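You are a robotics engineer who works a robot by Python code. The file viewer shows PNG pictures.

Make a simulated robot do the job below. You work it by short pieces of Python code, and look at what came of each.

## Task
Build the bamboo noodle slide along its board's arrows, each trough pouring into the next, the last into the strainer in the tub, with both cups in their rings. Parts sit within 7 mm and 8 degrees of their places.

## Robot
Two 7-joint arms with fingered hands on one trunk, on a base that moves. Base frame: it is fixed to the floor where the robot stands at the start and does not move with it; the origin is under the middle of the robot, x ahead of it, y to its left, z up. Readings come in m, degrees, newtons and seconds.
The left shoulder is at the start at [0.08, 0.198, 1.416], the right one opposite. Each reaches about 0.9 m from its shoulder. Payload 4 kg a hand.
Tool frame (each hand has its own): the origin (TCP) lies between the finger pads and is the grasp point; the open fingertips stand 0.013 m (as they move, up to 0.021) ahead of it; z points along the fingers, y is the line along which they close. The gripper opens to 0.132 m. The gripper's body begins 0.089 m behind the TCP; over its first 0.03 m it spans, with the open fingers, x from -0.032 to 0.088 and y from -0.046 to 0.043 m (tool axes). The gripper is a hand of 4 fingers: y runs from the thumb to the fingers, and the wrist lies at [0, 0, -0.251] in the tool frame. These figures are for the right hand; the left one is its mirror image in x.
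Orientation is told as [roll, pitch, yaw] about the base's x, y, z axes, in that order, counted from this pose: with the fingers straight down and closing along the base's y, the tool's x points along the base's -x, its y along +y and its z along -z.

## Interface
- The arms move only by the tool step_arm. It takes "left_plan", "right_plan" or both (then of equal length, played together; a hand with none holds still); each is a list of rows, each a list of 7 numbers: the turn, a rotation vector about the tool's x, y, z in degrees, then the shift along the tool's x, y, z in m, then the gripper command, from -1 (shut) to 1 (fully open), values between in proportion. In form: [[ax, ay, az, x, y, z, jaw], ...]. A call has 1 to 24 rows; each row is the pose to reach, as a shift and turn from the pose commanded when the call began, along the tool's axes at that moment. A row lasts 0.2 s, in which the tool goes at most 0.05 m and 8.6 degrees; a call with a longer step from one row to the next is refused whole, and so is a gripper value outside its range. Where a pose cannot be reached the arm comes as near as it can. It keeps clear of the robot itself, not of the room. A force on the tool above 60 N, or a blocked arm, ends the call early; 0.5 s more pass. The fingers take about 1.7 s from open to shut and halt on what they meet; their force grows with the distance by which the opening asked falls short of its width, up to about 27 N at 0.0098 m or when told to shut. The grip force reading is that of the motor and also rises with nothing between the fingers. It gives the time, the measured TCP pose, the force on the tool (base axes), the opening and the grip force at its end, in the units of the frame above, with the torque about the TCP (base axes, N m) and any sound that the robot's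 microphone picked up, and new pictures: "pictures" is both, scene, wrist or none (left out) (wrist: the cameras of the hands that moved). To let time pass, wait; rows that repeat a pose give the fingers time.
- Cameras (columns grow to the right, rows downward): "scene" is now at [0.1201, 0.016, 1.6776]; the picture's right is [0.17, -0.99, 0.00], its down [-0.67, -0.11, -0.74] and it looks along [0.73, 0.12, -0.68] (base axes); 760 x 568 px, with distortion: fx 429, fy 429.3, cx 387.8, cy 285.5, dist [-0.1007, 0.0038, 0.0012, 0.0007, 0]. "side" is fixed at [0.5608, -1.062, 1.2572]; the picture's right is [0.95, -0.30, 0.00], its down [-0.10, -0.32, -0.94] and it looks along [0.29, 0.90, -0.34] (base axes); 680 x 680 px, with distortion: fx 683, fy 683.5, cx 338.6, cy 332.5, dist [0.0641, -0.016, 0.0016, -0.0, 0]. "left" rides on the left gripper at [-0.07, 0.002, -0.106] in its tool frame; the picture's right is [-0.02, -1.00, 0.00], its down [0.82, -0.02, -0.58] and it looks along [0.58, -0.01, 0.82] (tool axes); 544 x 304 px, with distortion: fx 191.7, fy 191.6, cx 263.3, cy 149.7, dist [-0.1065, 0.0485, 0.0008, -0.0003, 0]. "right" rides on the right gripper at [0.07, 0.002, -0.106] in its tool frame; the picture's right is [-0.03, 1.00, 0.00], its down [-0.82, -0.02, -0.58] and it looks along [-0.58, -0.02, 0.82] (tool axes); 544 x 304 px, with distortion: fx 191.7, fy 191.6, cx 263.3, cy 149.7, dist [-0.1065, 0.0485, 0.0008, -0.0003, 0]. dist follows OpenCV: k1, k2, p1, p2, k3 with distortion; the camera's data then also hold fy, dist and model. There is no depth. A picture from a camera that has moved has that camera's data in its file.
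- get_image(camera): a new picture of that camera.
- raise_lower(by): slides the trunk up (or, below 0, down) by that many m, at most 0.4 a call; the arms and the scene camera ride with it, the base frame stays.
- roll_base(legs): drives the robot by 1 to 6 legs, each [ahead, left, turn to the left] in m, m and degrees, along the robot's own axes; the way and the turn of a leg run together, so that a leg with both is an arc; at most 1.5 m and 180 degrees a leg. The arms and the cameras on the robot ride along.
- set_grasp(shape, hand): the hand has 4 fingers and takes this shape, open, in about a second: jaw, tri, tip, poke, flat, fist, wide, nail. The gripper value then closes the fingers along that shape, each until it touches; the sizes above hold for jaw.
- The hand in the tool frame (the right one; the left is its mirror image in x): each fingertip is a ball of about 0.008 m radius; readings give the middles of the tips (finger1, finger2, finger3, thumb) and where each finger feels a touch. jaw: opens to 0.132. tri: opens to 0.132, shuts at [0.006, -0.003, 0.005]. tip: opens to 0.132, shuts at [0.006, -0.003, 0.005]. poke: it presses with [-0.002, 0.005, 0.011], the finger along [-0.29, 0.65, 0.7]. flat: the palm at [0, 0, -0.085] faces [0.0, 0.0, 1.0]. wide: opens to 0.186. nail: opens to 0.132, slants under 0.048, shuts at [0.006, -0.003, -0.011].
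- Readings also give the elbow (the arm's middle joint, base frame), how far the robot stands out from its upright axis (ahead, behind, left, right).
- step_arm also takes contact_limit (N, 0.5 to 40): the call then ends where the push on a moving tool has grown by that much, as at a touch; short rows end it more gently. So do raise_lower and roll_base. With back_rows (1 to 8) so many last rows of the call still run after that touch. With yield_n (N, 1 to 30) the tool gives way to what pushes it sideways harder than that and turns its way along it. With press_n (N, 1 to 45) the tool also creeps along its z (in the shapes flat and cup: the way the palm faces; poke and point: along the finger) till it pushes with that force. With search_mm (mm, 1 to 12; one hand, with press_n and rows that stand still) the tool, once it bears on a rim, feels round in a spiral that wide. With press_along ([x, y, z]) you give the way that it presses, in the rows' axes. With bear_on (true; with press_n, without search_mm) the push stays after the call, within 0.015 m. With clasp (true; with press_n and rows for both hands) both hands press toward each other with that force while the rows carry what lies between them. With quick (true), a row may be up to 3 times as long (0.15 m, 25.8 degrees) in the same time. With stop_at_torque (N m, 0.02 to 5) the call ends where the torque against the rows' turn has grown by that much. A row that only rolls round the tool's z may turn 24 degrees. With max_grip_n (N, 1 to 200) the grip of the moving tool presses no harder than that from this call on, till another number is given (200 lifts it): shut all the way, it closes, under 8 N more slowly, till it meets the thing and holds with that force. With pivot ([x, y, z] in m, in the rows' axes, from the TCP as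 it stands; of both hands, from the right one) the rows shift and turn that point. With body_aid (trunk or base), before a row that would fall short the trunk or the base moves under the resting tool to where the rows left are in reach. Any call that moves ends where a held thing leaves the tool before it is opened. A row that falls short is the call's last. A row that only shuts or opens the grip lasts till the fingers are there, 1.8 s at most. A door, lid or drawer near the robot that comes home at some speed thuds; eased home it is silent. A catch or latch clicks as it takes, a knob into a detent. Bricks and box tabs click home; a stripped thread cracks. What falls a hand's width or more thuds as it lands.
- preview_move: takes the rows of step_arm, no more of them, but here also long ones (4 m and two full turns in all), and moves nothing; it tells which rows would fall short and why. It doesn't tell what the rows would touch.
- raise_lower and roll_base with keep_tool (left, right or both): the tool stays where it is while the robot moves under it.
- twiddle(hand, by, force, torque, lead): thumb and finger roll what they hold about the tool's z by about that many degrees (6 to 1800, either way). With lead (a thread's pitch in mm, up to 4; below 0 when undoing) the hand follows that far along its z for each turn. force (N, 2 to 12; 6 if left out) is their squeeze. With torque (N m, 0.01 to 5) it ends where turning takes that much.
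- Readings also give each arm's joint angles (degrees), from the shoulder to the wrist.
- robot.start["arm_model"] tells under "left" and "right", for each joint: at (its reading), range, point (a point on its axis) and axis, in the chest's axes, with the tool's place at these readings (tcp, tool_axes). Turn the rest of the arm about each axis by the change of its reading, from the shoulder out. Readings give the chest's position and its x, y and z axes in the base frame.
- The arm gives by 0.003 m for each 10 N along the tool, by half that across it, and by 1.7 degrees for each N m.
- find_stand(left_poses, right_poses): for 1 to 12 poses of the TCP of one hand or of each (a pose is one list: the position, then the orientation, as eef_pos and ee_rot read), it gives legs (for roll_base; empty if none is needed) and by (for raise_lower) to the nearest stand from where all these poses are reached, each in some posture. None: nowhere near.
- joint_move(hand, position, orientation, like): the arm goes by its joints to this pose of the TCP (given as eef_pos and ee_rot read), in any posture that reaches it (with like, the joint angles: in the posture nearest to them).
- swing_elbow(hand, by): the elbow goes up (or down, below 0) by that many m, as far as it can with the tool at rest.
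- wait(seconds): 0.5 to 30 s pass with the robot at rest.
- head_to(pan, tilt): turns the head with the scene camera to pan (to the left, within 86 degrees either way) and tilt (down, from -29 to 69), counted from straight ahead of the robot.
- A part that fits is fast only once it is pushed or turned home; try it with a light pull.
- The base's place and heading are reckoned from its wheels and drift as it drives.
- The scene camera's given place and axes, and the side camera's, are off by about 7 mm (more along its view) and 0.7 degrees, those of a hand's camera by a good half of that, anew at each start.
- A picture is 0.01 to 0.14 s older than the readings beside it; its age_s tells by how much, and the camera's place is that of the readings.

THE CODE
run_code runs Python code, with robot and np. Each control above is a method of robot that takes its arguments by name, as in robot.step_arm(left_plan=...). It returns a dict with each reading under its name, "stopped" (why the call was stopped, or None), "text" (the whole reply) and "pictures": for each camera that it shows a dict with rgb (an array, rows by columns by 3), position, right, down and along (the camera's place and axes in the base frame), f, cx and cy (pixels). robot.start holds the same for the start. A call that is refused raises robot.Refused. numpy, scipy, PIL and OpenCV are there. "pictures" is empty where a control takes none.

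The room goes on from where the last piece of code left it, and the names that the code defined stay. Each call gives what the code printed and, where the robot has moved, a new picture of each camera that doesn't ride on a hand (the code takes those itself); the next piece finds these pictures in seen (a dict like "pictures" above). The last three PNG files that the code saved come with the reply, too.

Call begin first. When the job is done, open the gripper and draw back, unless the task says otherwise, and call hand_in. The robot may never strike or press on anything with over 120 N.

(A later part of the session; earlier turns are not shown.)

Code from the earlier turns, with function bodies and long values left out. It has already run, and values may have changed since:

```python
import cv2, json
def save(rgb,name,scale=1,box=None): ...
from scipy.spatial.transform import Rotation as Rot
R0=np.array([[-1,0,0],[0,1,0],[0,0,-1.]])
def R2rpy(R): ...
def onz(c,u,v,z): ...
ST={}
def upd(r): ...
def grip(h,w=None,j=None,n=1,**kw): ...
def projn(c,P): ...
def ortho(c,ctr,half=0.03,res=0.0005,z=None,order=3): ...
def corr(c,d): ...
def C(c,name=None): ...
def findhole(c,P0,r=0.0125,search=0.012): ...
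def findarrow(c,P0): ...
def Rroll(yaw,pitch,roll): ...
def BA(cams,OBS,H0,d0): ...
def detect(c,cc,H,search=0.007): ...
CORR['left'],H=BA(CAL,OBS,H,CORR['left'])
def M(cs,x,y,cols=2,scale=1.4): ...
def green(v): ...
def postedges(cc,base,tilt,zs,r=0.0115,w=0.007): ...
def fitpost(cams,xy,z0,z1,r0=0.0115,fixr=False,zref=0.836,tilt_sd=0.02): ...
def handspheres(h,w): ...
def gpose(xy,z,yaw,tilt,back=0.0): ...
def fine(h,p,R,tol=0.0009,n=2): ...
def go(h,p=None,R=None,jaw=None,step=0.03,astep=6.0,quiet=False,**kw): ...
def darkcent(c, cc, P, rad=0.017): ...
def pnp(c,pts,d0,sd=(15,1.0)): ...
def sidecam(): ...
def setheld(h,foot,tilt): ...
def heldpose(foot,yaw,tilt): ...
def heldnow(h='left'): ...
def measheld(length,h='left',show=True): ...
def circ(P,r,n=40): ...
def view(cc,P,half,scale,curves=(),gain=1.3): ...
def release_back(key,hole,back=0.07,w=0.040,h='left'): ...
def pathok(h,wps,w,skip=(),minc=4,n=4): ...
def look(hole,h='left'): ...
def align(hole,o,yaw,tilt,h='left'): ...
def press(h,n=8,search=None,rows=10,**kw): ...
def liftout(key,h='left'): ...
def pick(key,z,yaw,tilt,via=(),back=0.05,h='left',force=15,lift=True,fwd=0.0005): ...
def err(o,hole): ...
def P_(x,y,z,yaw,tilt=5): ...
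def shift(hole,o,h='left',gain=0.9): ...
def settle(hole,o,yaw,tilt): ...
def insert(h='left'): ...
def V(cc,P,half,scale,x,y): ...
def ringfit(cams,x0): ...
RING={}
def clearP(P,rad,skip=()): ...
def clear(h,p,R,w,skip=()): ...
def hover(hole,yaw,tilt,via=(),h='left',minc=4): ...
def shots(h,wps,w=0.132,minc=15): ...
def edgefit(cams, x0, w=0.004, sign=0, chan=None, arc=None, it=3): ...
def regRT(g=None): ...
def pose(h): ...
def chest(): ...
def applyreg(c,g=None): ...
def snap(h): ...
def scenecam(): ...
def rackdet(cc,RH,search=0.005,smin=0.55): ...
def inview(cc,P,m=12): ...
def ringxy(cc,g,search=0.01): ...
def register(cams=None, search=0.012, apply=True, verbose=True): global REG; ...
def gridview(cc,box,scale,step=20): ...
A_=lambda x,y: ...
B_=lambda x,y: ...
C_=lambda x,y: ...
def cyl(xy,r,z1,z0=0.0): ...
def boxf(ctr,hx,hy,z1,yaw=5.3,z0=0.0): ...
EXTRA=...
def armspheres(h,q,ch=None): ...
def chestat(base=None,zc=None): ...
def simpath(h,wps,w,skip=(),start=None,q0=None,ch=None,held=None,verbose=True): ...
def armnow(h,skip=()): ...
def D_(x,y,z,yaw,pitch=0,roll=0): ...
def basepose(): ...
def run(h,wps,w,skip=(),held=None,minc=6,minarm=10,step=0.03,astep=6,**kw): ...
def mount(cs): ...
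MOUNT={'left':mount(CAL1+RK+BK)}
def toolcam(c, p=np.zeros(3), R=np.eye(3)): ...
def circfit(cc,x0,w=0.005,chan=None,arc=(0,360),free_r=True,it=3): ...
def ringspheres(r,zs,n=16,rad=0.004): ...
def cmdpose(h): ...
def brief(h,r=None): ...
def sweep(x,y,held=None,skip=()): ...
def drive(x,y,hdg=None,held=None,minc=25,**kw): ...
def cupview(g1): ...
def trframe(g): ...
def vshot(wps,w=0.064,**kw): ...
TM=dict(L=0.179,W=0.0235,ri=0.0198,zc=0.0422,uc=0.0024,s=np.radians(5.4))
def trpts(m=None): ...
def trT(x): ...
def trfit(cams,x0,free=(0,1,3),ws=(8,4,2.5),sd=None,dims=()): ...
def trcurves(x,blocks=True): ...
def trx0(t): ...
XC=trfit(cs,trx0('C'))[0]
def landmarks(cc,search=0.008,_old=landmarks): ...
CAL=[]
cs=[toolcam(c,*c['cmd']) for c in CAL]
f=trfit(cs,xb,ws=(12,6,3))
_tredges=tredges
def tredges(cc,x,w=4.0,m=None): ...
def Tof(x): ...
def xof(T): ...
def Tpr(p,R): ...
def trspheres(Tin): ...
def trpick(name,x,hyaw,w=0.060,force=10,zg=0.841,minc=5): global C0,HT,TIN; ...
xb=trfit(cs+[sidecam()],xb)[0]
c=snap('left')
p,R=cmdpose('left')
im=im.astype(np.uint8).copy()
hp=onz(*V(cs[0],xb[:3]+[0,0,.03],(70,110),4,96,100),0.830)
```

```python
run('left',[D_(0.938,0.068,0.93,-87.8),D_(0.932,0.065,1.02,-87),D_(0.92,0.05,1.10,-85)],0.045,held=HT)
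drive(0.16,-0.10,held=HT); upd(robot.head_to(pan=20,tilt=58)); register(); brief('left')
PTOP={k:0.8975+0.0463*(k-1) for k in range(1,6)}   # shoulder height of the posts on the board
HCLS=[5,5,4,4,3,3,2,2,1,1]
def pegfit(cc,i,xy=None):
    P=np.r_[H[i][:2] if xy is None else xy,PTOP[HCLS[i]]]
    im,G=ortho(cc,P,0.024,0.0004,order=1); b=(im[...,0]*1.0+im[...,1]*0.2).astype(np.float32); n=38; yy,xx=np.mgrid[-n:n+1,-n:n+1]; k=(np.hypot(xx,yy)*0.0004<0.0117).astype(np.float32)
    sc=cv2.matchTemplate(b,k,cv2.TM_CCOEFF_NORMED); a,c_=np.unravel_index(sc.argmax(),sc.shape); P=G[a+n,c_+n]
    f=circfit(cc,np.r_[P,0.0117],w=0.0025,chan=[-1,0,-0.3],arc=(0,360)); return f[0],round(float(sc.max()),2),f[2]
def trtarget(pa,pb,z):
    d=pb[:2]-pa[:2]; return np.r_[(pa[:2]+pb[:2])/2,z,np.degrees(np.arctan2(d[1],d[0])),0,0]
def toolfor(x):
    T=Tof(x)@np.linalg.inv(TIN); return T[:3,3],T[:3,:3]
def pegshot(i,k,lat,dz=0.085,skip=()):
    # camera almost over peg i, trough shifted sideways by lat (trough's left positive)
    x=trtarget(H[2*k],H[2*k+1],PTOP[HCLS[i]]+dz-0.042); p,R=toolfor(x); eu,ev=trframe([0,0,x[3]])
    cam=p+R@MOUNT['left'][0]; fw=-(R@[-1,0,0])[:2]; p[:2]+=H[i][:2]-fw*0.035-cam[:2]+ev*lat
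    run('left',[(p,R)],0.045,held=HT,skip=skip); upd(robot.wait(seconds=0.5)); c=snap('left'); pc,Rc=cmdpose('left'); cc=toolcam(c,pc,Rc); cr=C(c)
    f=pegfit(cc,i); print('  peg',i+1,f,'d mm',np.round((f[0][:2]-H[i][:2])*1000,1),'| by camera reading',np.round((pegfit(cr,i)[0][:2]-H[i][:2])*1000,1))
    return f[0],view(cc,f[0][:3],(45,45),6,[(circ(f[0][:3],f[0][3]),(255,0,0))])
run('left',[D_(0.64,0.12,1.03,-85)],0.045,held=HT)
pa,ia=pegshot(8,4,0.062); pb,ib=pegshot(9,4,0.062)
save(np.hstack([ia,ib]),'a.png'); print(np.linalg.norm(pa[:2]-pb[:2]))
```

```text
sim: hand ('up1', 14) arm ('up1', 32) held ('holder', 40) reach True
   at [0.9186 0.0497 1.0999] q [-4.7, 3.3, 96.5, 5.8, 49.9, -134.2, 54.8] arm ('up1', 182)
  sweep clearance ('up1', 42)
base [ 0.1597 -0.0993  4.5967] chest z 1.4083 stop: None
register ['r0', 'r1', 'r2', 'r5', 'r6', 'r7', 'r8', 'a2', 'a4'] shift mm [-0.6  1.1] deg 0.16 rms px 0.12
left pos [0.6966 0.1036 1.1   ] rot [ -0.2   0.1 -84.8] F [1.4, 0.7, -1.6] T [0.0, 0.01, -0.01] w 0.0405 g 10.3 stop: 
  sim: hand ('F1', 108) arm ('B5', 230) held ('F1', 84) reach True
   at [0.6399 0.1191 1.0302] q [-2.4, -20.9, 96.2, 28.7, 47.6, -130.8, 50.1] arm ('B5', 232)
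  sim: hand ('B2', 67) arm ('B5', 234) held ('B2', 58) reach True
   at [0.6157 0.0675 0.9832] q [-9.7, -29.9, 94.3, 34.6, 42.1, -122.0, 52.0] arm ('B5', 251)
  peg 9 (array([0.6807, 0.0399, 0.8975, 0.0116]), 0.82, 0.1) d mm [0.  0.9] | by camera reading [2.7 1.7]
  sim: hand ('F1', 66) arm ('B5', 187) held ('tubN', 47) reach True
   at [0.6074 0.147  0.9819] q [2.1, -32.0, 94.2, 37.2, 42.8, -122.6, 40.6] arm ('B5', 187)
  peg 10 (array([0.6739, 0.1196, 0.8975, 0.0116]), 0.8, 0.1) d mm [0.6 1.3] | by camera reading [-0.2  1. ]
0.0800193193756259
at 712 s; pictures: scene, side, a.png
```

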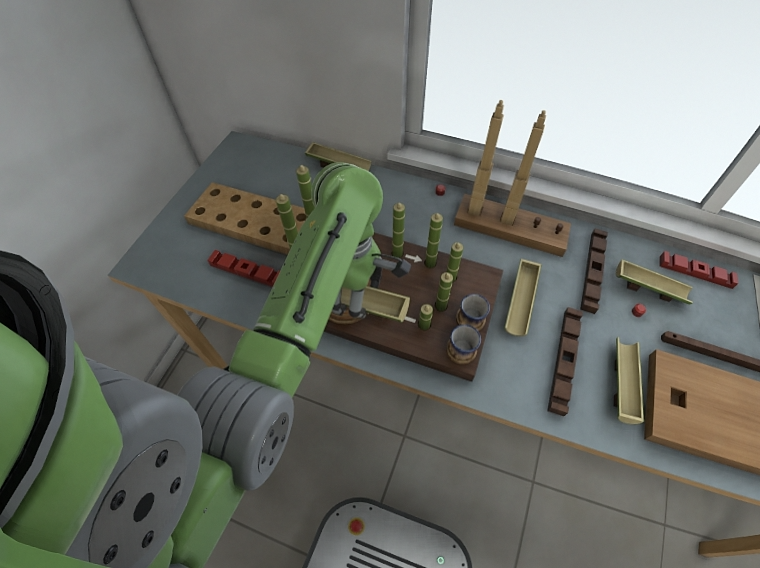

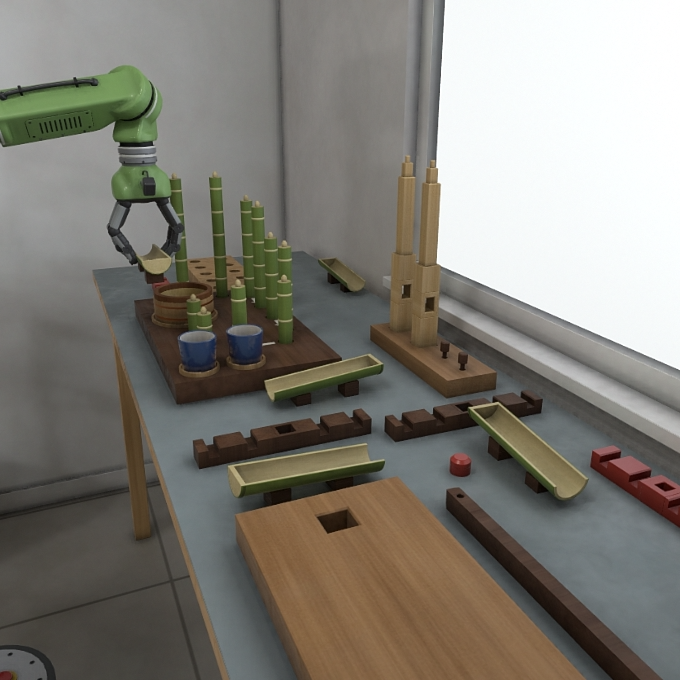

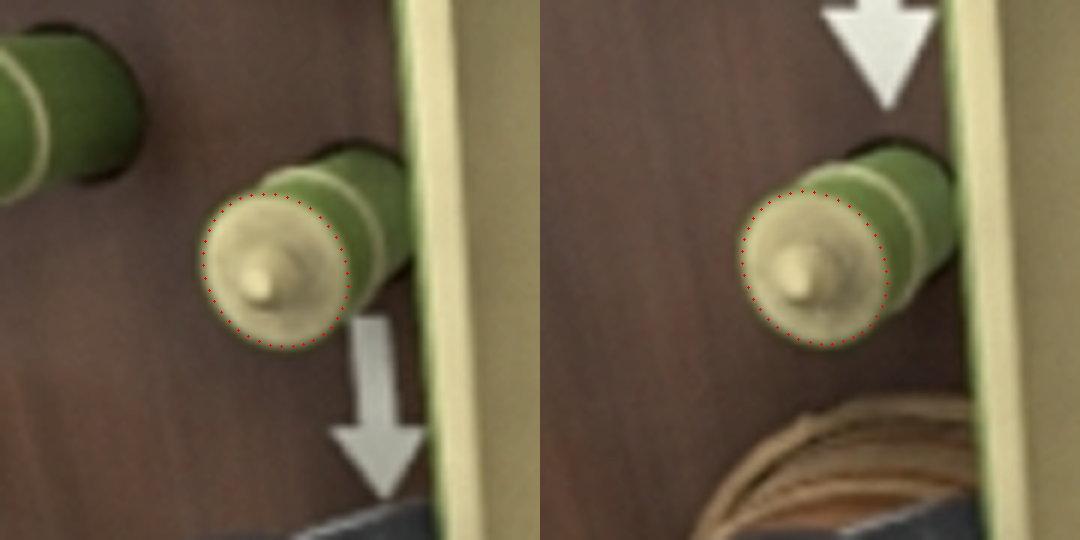

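```python
print(pa,pb,PTOP,TIN,pose('left'))
print(len(EXTRA),EXTRA[:2] if isinstance(EXTRA,list) else list(EXTRA.keys()))
```

```text
[0.6807 0.0399 0.8975 0.0116] [0.6739 0.1196 0.8975 0.0116] {1: 0.8975, 2: 0.9438, 3: 0.9901, 4: 1.0364, 5: 1.0827} [[ 1.     -0.0064 -0.0007  0.0019]
 [-0.0064 -1.      0.0075 -0.0016]
 [-0.0008 -0.0075 -1.      0.0421]
 [ 0.      0.      0.      1.    ]] (array([0.6062, 0.1464, 0.9817]), array([[-0.09  ,  0.9959,  0.0107],
       [ 0.9959,  0.09  , -0.0025],
       [-0.0035,  0.0105, -0.9999]]))
21 ['wall', 'wallL', 'sill', 'up1', 'up2', 'holder', 'pegs', 'knobA', 'knobB', 'dryboard', 'beams', 'card', 'redB', 'bar', 'trA', 'trC', 'trD', 'trE', 'tubN', 'cup1', 'cup2']
at 712 s; pictures: none, as the robot has not moved
```

```python
x=trtarget(pa,pb,PTOP[1]+0.018); x[:2]-=trframe([0,0,x[3]])[0]*(-0.0005); p,R=toolfor(x); print(x,p,R2rpy(R))
pc,Rc=cmdpose('left')
run('left',[(np.r_[p[:2],pc[2]],R)],0.045,held=HT)
run('left',[(p,R)],0.045,held=HT,skip=['B2','F1'],step=0.008,contact_limit=3)
upd(robot.wait(seconds=0.5)); brief('left')
sc=sidecam(); s=scenecam(); s=C(s); c=snap('left'); cc=toolcam(c,*cmdpose('left'))
cv=trcurves(x)+[(circ(pa[:3],0.0117),(0,255,0)),(circ(pb[:3],0.0117),(0,255,0))]
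save(view(sc,x[:3]+[0,0,0.02],(60,60),7,[]),'a.png'); save(view(s,x[:3],(70,60),7,[]),'b.png'); save(view(cc,x[:3]+[0,0,0.04],(150,130),3,cv),'c.png')
```

```text
[ 0.6773  0.0803  0.9155 94.8665  0.      0.    ] [0.6788 0.0786 0.9576] [  0.4294  -0.0428 -85.4979]
  sim: hand ('B1', 39) arm ('B5', 192) held ('F1', 31) reach True
   at [0.6798 0.0792 0.983 ] q [-7.8, -8.8, 82.8, 23.5, 40.9, -119.8, 48.3] arm ('F2', 229)
  sim: hand ('B1', 29) arm ('F2', 208) held ('B1', 25) reach True
   at [0.6773 0.0804 0.9571] q [-7.9, -9.2, 79.3, 24.8, 38.2, -115.5, 45.5] arm ('F2', 209)
left pos [0.6775 0.0802 0.9572] rot [  0.7   0.2 -85.7] F [-0.1, -0.7, -0.6] T [-0.02, -0.02, 0.04] w 0.04 g 10.6 stop:
at 715 s; pictures: scene, side, a.png, b.png, c.png
```

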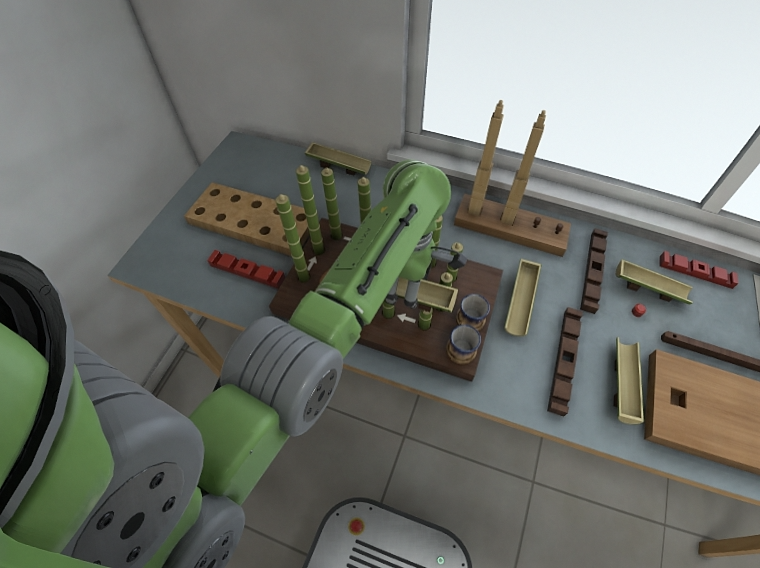

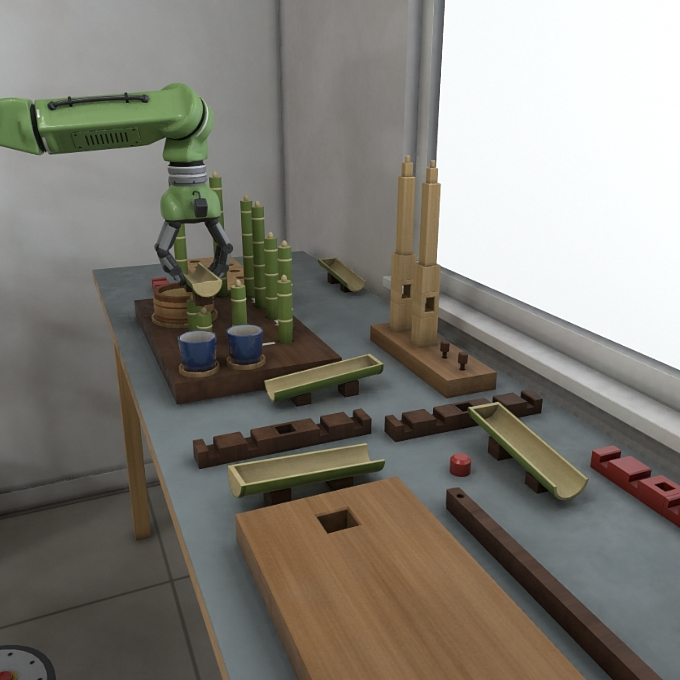

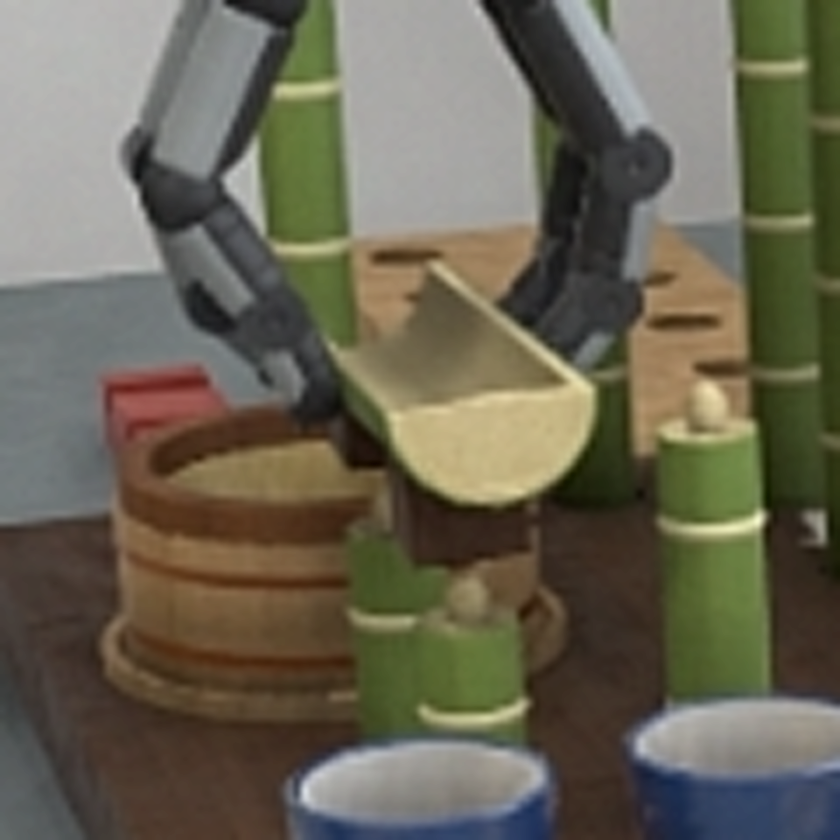

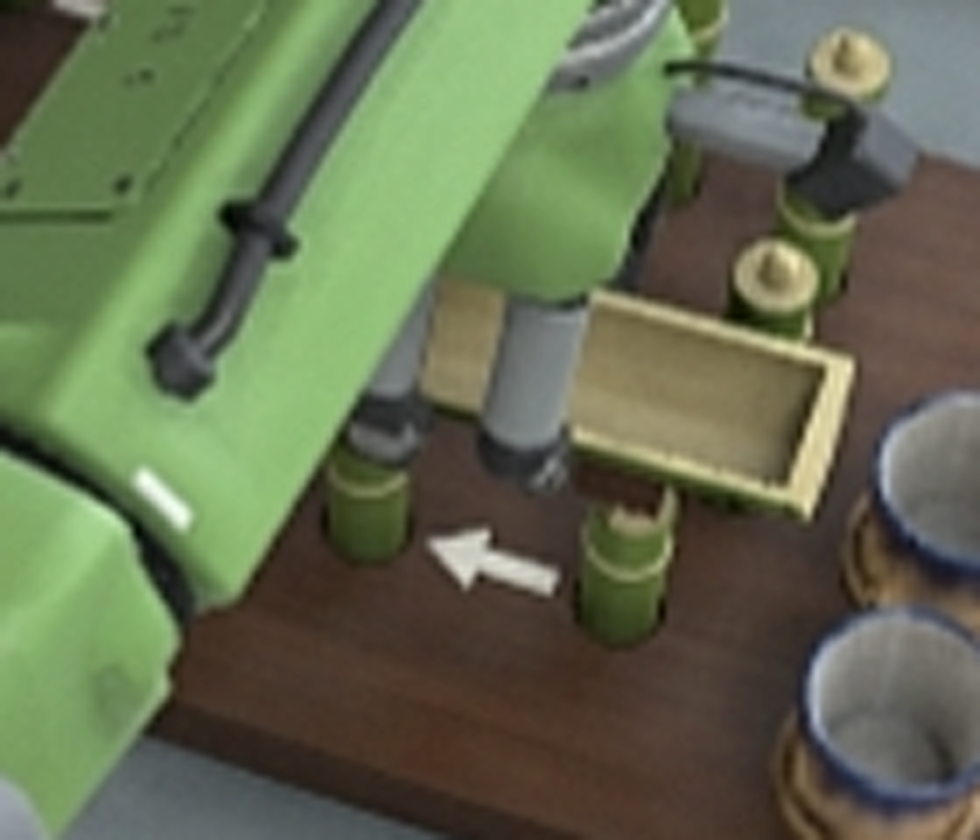

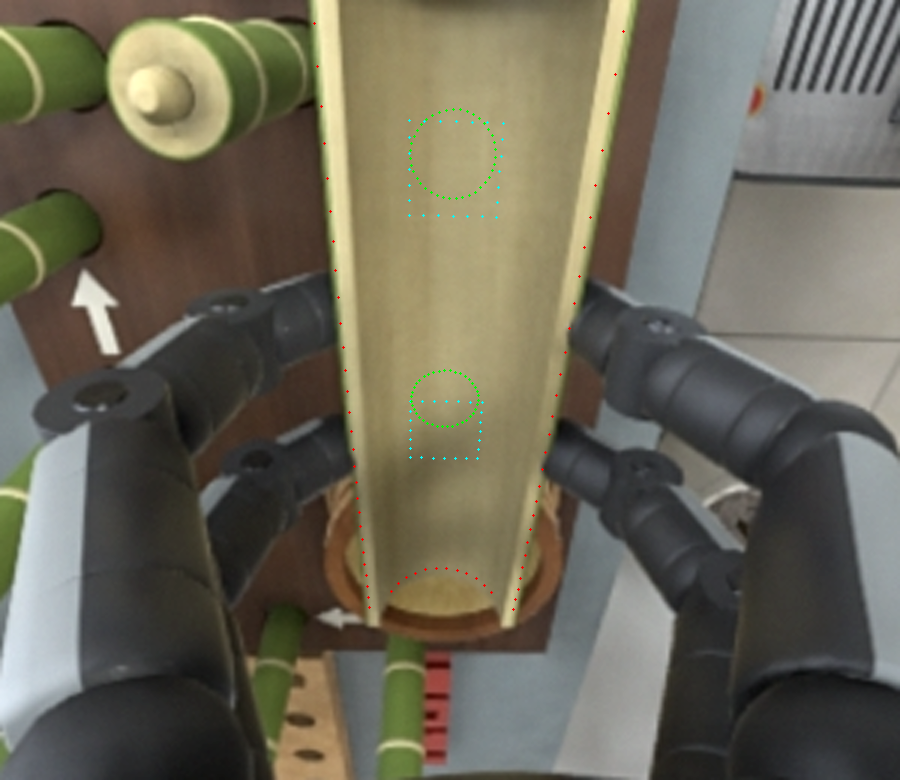

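```python
print(cmdpose('left')[0])
z0=pose('left')[0][2]
r=go('left',p-[0,0,0.021],R,step=0.0015,contact_limit=3)
r=upd(robot.wait(seconds=0.6)); print(r['left_mean force']); brief('left'); print('frame z',(Tpr(*pose('left'))@TIN)[:3,3],'want',PTOP[1])
sc=sidecam(); s=C(scenecam()); 
save(view(sc,x[:3]+[0,0,0.0],(60,60),7,[]),'a.png'); save(view(s,x[:3],(70,60),7,[]),'b.png')
```

```text
[0.6783 0.0792 0.9574]
left pos [0.6778 0.0782 0.9388] rot [  0.7   0.1 -85.7] F [-0.1, 0.2, -0.4] T [-0.03, 0.0, -0.05] w 0.0402 g 10.1 stop: stopped in row 14 (left hand): the force on the tool changed by as muc
   err mm [-0.9 -0.4  2.2] deg 0.39
[-0.12, -0.35, -0.46]
left pos [0.6778 0.0781 0.9389] rot [  0.7   0.1 -85.7] F [-0.3, 0.0, -1.1] T [-0.01, -0.01, 0.0] w 0.0402 g 10.3 stop: 
frame z [0.6766 0.0799 0.8968] want 0.8975
at 719 s; pictures: scene, side, a.png, b.png
```

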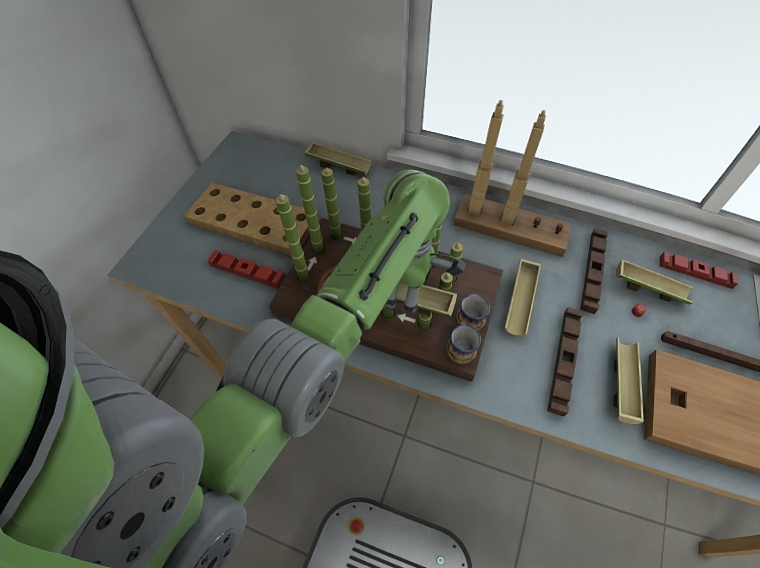

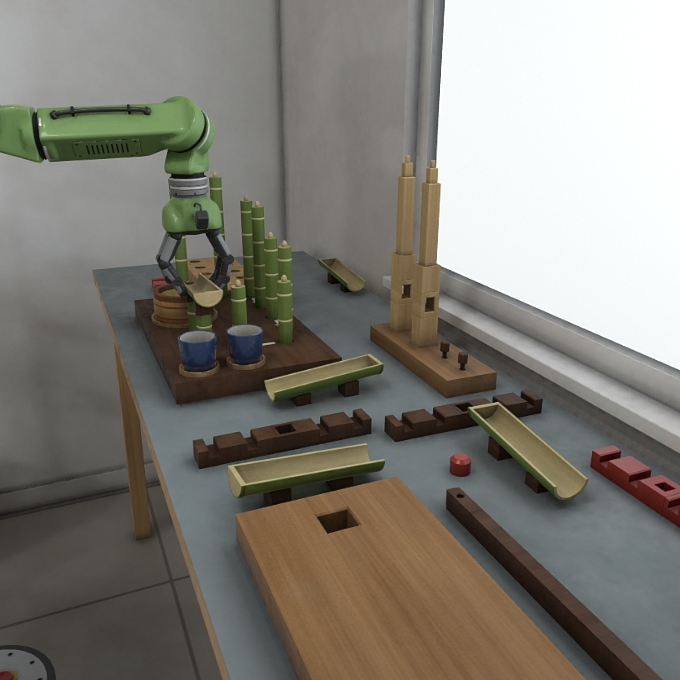

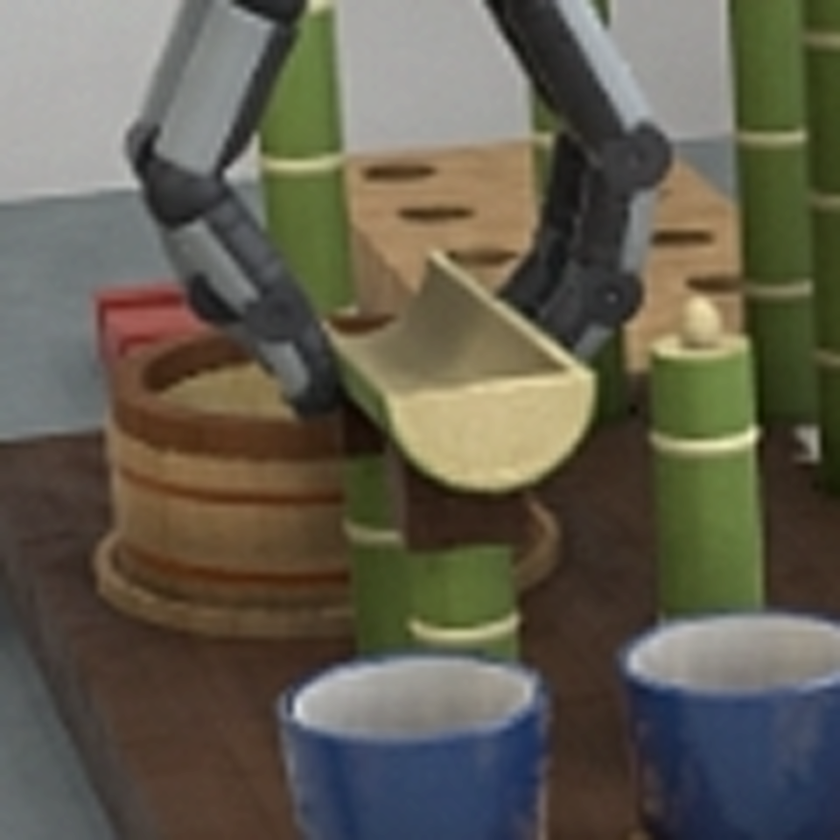

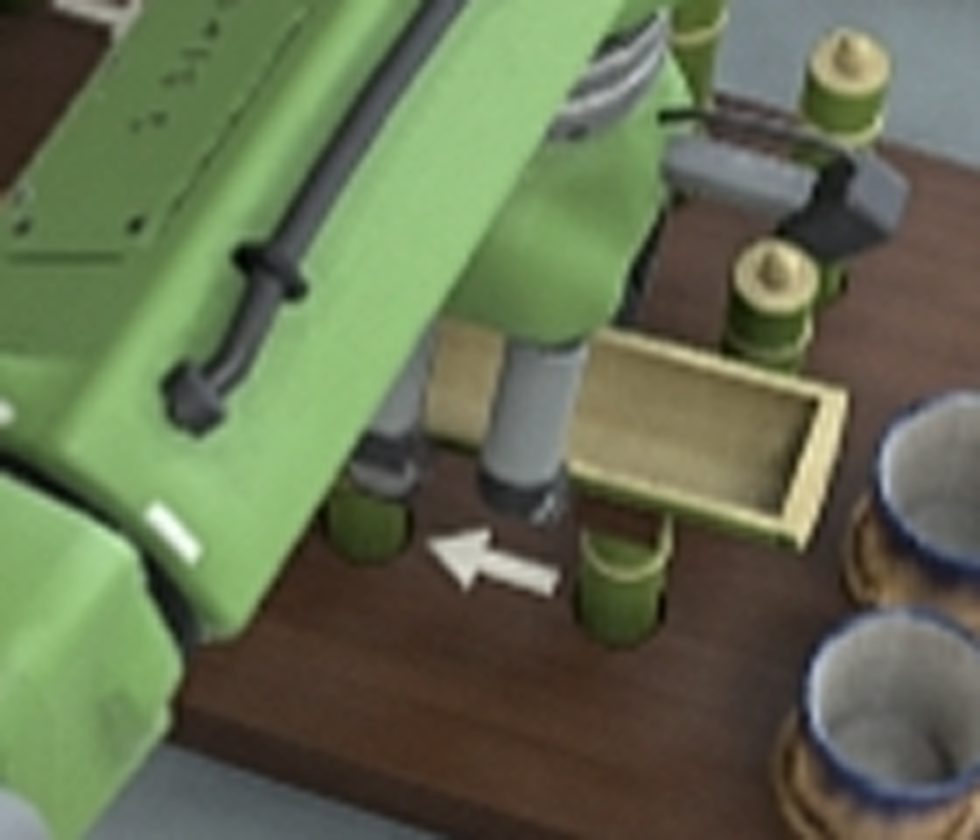

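```python
XP={}
grip('left',0.058,n=2); brief('left')
p,R=cmdpose('left'); c0=snap('left')
go('left',p+[0,0,0.05],R,step=0.01,contact_limit=4)
upd(robot.wait(seconds=0.5)); c=snap('left'); cc=toolcam(c,*cmdpose('left'))
x4=trtarget(H[8],H[9],PTOP[1]); f=trfit([toolcam(c0,p,R),cc],x4,free=(0,1,2,3,4,5),ws=(5,3,2)); print(f[:3],'nominal',x4)
XP[4]=f[0]
sc=sidecam(); s=C(scenecam()); 
save(view(sc,x4[:3]+[0,0,0.0],(60,60),7,[]),'a.png'); save(view(s,x4[:3],(70,60),7,[]),'b.png'); save(view(cc,x4[:3]+[0,0,0.04],(150,130),3,trcurves(f[0])),'c.png')
```

```text
left pos [0.6777 0.0781 0.939 ] rot [  0.7   0.1 -85.7] F [-0.4, -0.6, 0.6] T [0.02, -0.02, -0.04] w 0.0575 g 0.0 stop: 
left pos [0.6785 0.0777 0.9898] rot [  0.5   0.1 -85.8] F [-0.4, -0.2, -0.1] T [0.02, -0.04, -0.01] w 0.0575 g 0.0 stop: 
   err mm [ 0.8 -0.4  0.8] deg 0.22
(array([ 0.6697,  0.0816,  0.9007, 94.3149,  1.3363,  9.827 ]), [117, 0, 12], 0.16) nominal [ 0.677   0.0787  0.8975 95.3572  0.      0.    ]
at 723 s; pictures: scene, side, a.png, b.png, c.png
```

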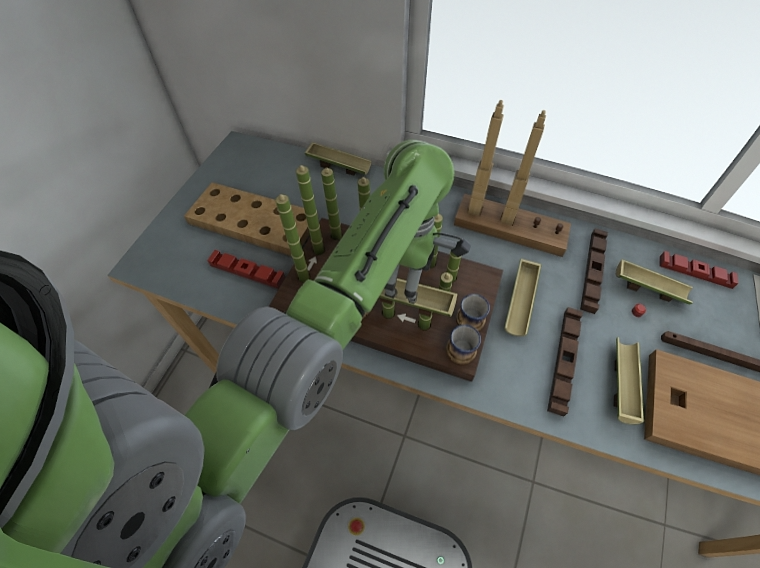

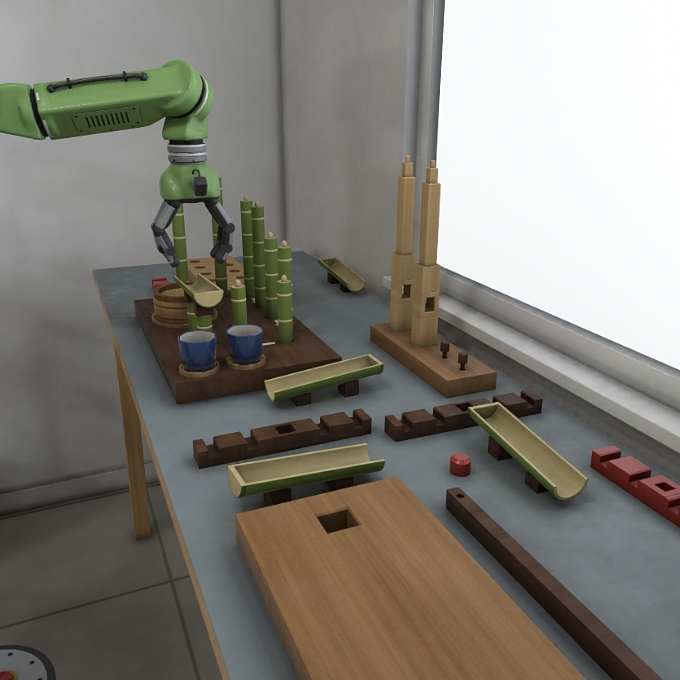

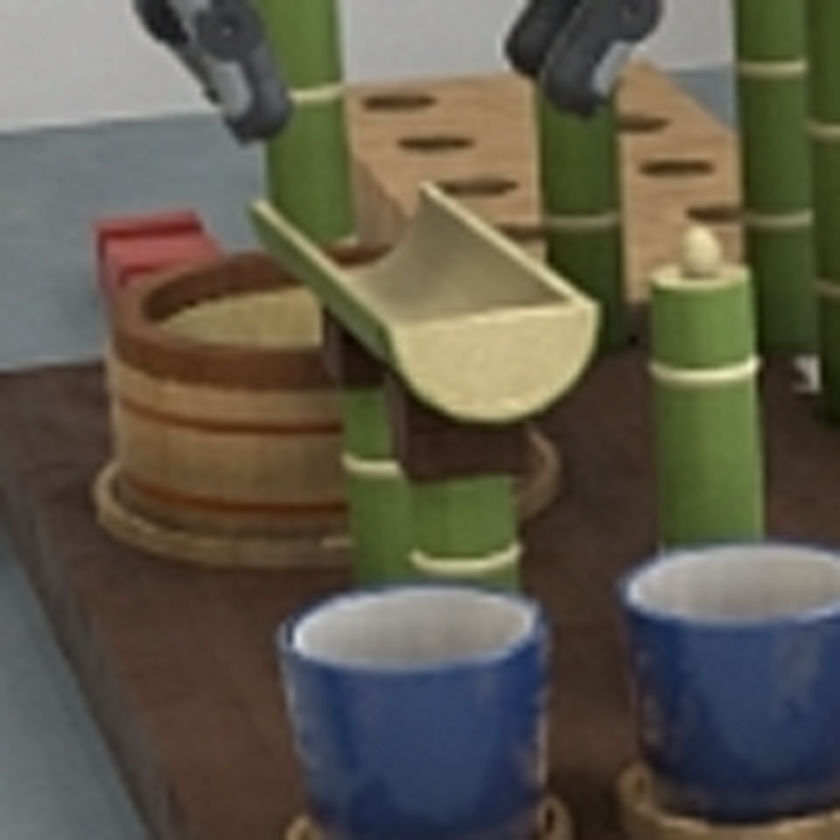

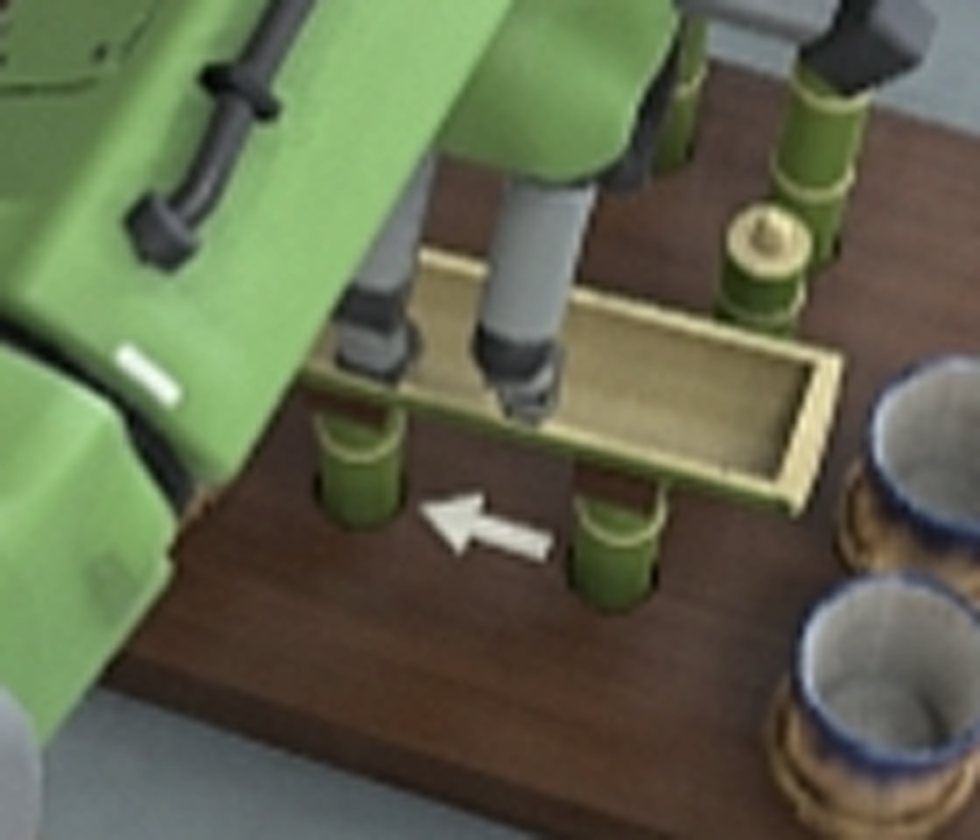

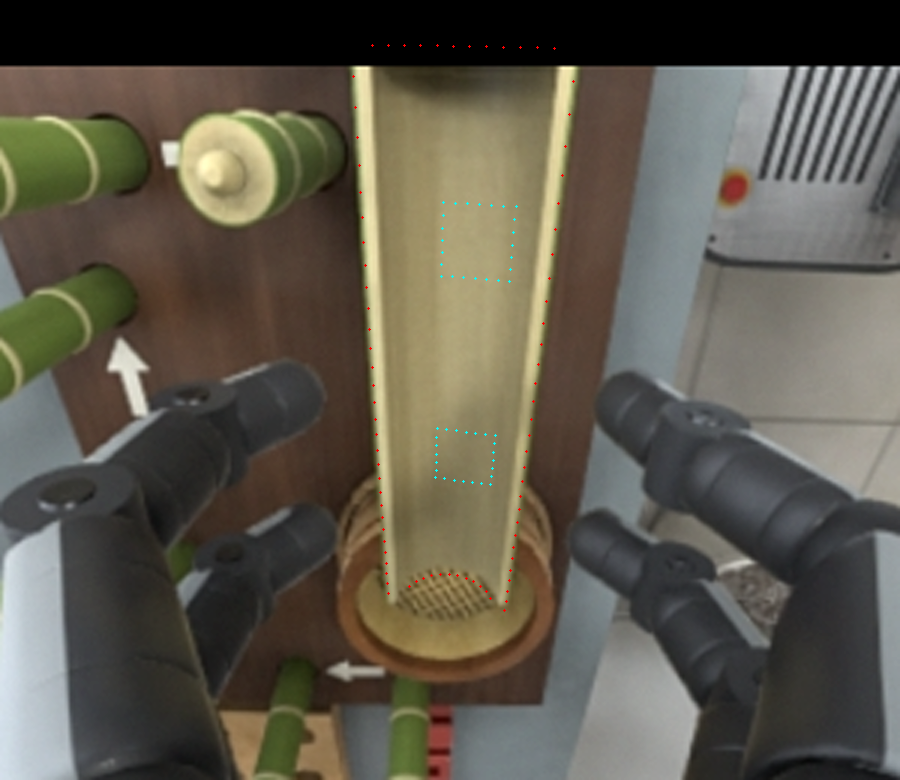

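```python
def addplaced(k):
    x=trtarget(H[2*k],H[2*k+1],PTOP[HCLS[2*k]]); t,Rt=trT(x)
    def f(P,t=t,Rt=Rt):
        Q=(P-t)@Rt; u=Q[:,0]-0.002; du=np.maximum(np.abs(u)-0.091,0); zc=0.042-np.clip(u,-.091,.091)*0.0875; dz=Q[:,2]-zc
        dr=np.where(dz>0,np.hypot(np.maximum(np.abs(Q[:,1])-0.0235,0),dz),np.maximum(np.hypot(Q[:,1],dz)-0.0235,0))
        db=np.sqrt(np.maximum(np.abs(np.abs(Q[:,0])-0.04)-0.012,0)**2+np.maximum(np.abs(Q[:,1])-0.012,0)**2+np.maximum(np.maximum(-Q[:,2],Q[:,2]-0.025),0)**2)
        return np.minimum(np.hypot(du,dr),db)
    EXTRA['pl%d'%k]=f; return x
addplaced(4)
save(view(sc,x4[:3]+[0,0,0.0],(60,60),7,trcurves(x4)),'a.png'); save(view(s,x4[:3],(70,60),7,trcurves(x4)),'b.png')
p,R=cmdpose('left')
run('left',[(np.r_[p[:2],1.08],R)],0.058)
drive(0.26,-0.26); print(basepose()); upd(robot.head_to(pan=32,tilt=56)); register(); print(basepose(),pose('left')[0],chest()[0])
```

```text
sim: hand ('B1', 51) arm ('B5', 245) held ('', 999) reach True
   at [0.6793 0.078  1.0799] q [-7.8, -5.8, 96.4, 16.0, 50.3, -134.9, 57.4] arm ('B5', 288)
  sweep clearance ('F2', 107)
base [ 0.2621 -0.2564  5.1612] chest z 1.408 stop: None
[ 0.2621 -0.2564  5.1612]
register ['r0', 'r1', 'r3', 'r5', 'r6', 'r7', 'a0', 'a1'] shift mm [-1.5  0. ] deg 0.05 rms px 0.12
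[ 0.2608 -0.2566  5.2149] [ 0.778  -0.0826  1.0795] [ 0.2619 -0.2613  1.4079]
at 728 s; pictures: scene, side, a.png, b.png
```

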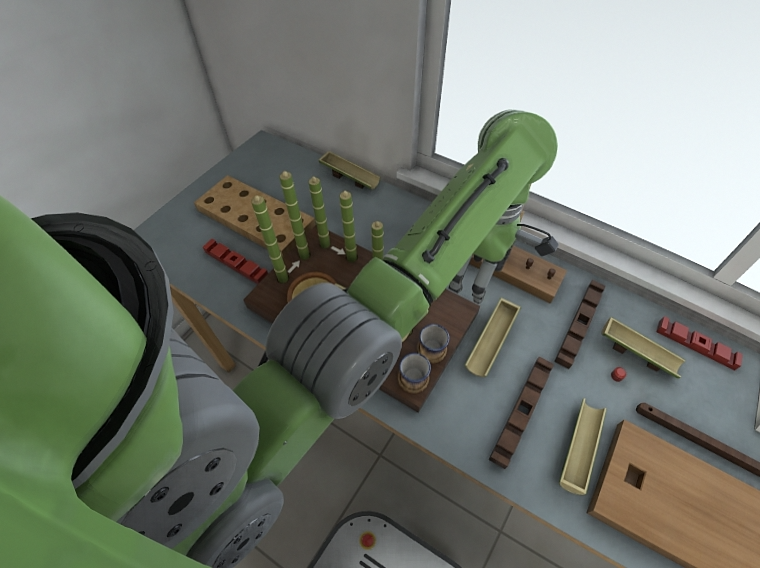

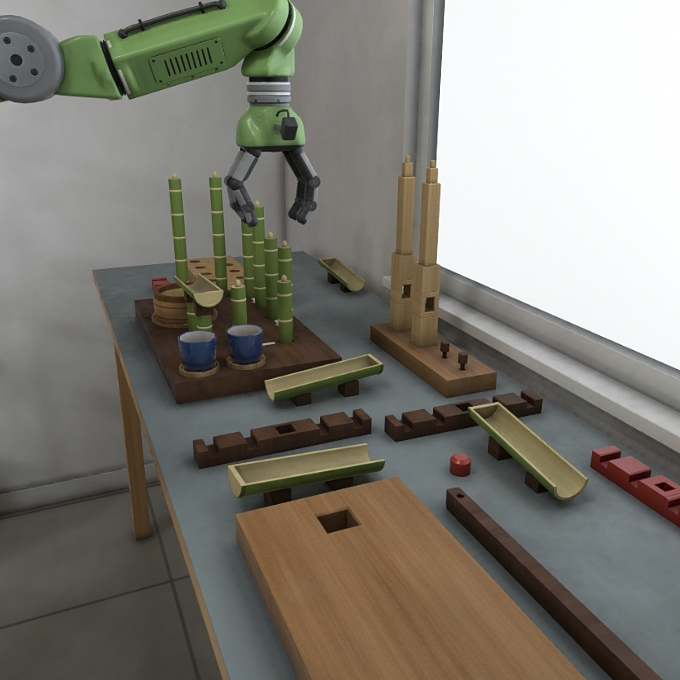

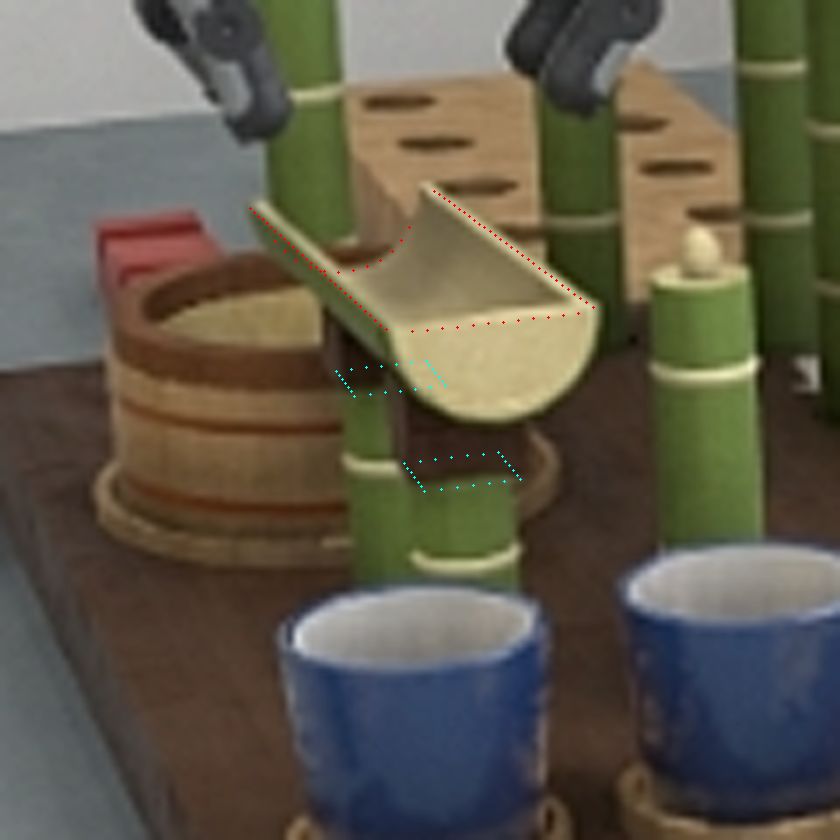

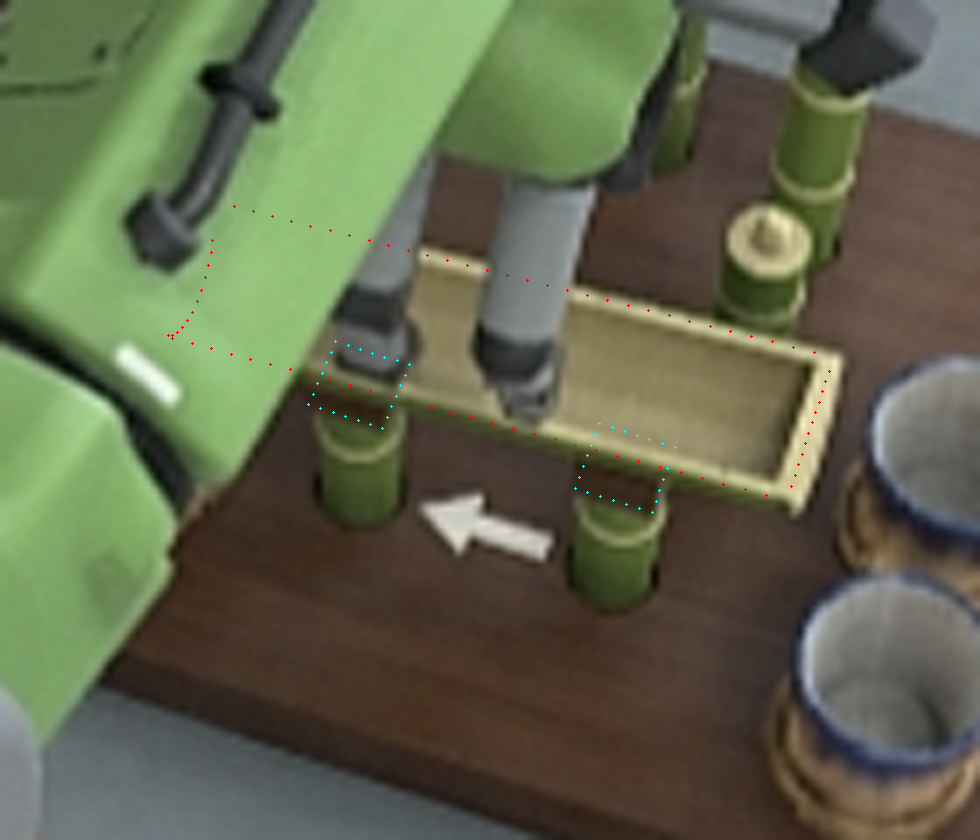

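```python
def trmeasure(name,x0,views,w=0.060):
    cs=[]
    for wps in views:
        c=vshot(wps,w=w); cs.append(toolcam(c,*c['cmd']))
    f=trfit(cs,x0); print('  joint',f[:3])
    for cc in cs: print('  single',trfit([cc],f[0],ws=(4,2.5))[:3])
    save(np.vstack([view(cc,f[0][:3]+[0,0,0.03],(170,100),2.5,trcurves(f[0])) for cc in cs]),'a.png'); return f[0]
print(XC,trx0('C'))
x0=trx0('C'); grip('left',0.060)
XC2=trmeasure('C',x0,[[D_(0.835,-0.095,1.05,-84),D_(0.835,-0.095,0.94,-84)],[D_(0.825,-0.132,0.95,-130),D_(0.80,-0.135,0.94,-174)]])
```

```text
[   0.8404   -0.1303    0.8    -173.8522    0.        0.    ] [   0.8408   -0.1308    0.8    -174.0736    0.        0.    ]
  sim: hand ('cup1', 52) arm ('up2', 158) held ('', 999) reach True
   at [ 0.8364 -0.0953  0.9398] q [-9.0, 12.6, 60.3, 17.0, 35.0, -109.0, 45.2] arm ('up2', 157)
  sim: hand ('cup1', 51) arm ('up2', 160) held ('', 999) reach True
   at [ 0.8007 -0.1332  0.9397] q [-14.1, 2.9, 60.9, 31.7, 39.2, -117.4, -35.4] arm ('up2', 202)
  joint (array([   0.8398,   -0.1311,    0.8   , -173.8898,    0.    ,    0.    ]), [120, 24, 10], 0.1)
  single (array([   0.8397,   -0.1311,    0.8   , -173.8396,    0.    ,    0.    ]), [60, 12, 10], 0.08)
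  single (array([   0.8427,   -0.1309,    0.8   , -174.009 ,    0.    ,    0.    ]), [60, 12, 0], 0.08)
at 736 s; pictures: scene, side, a.png
```

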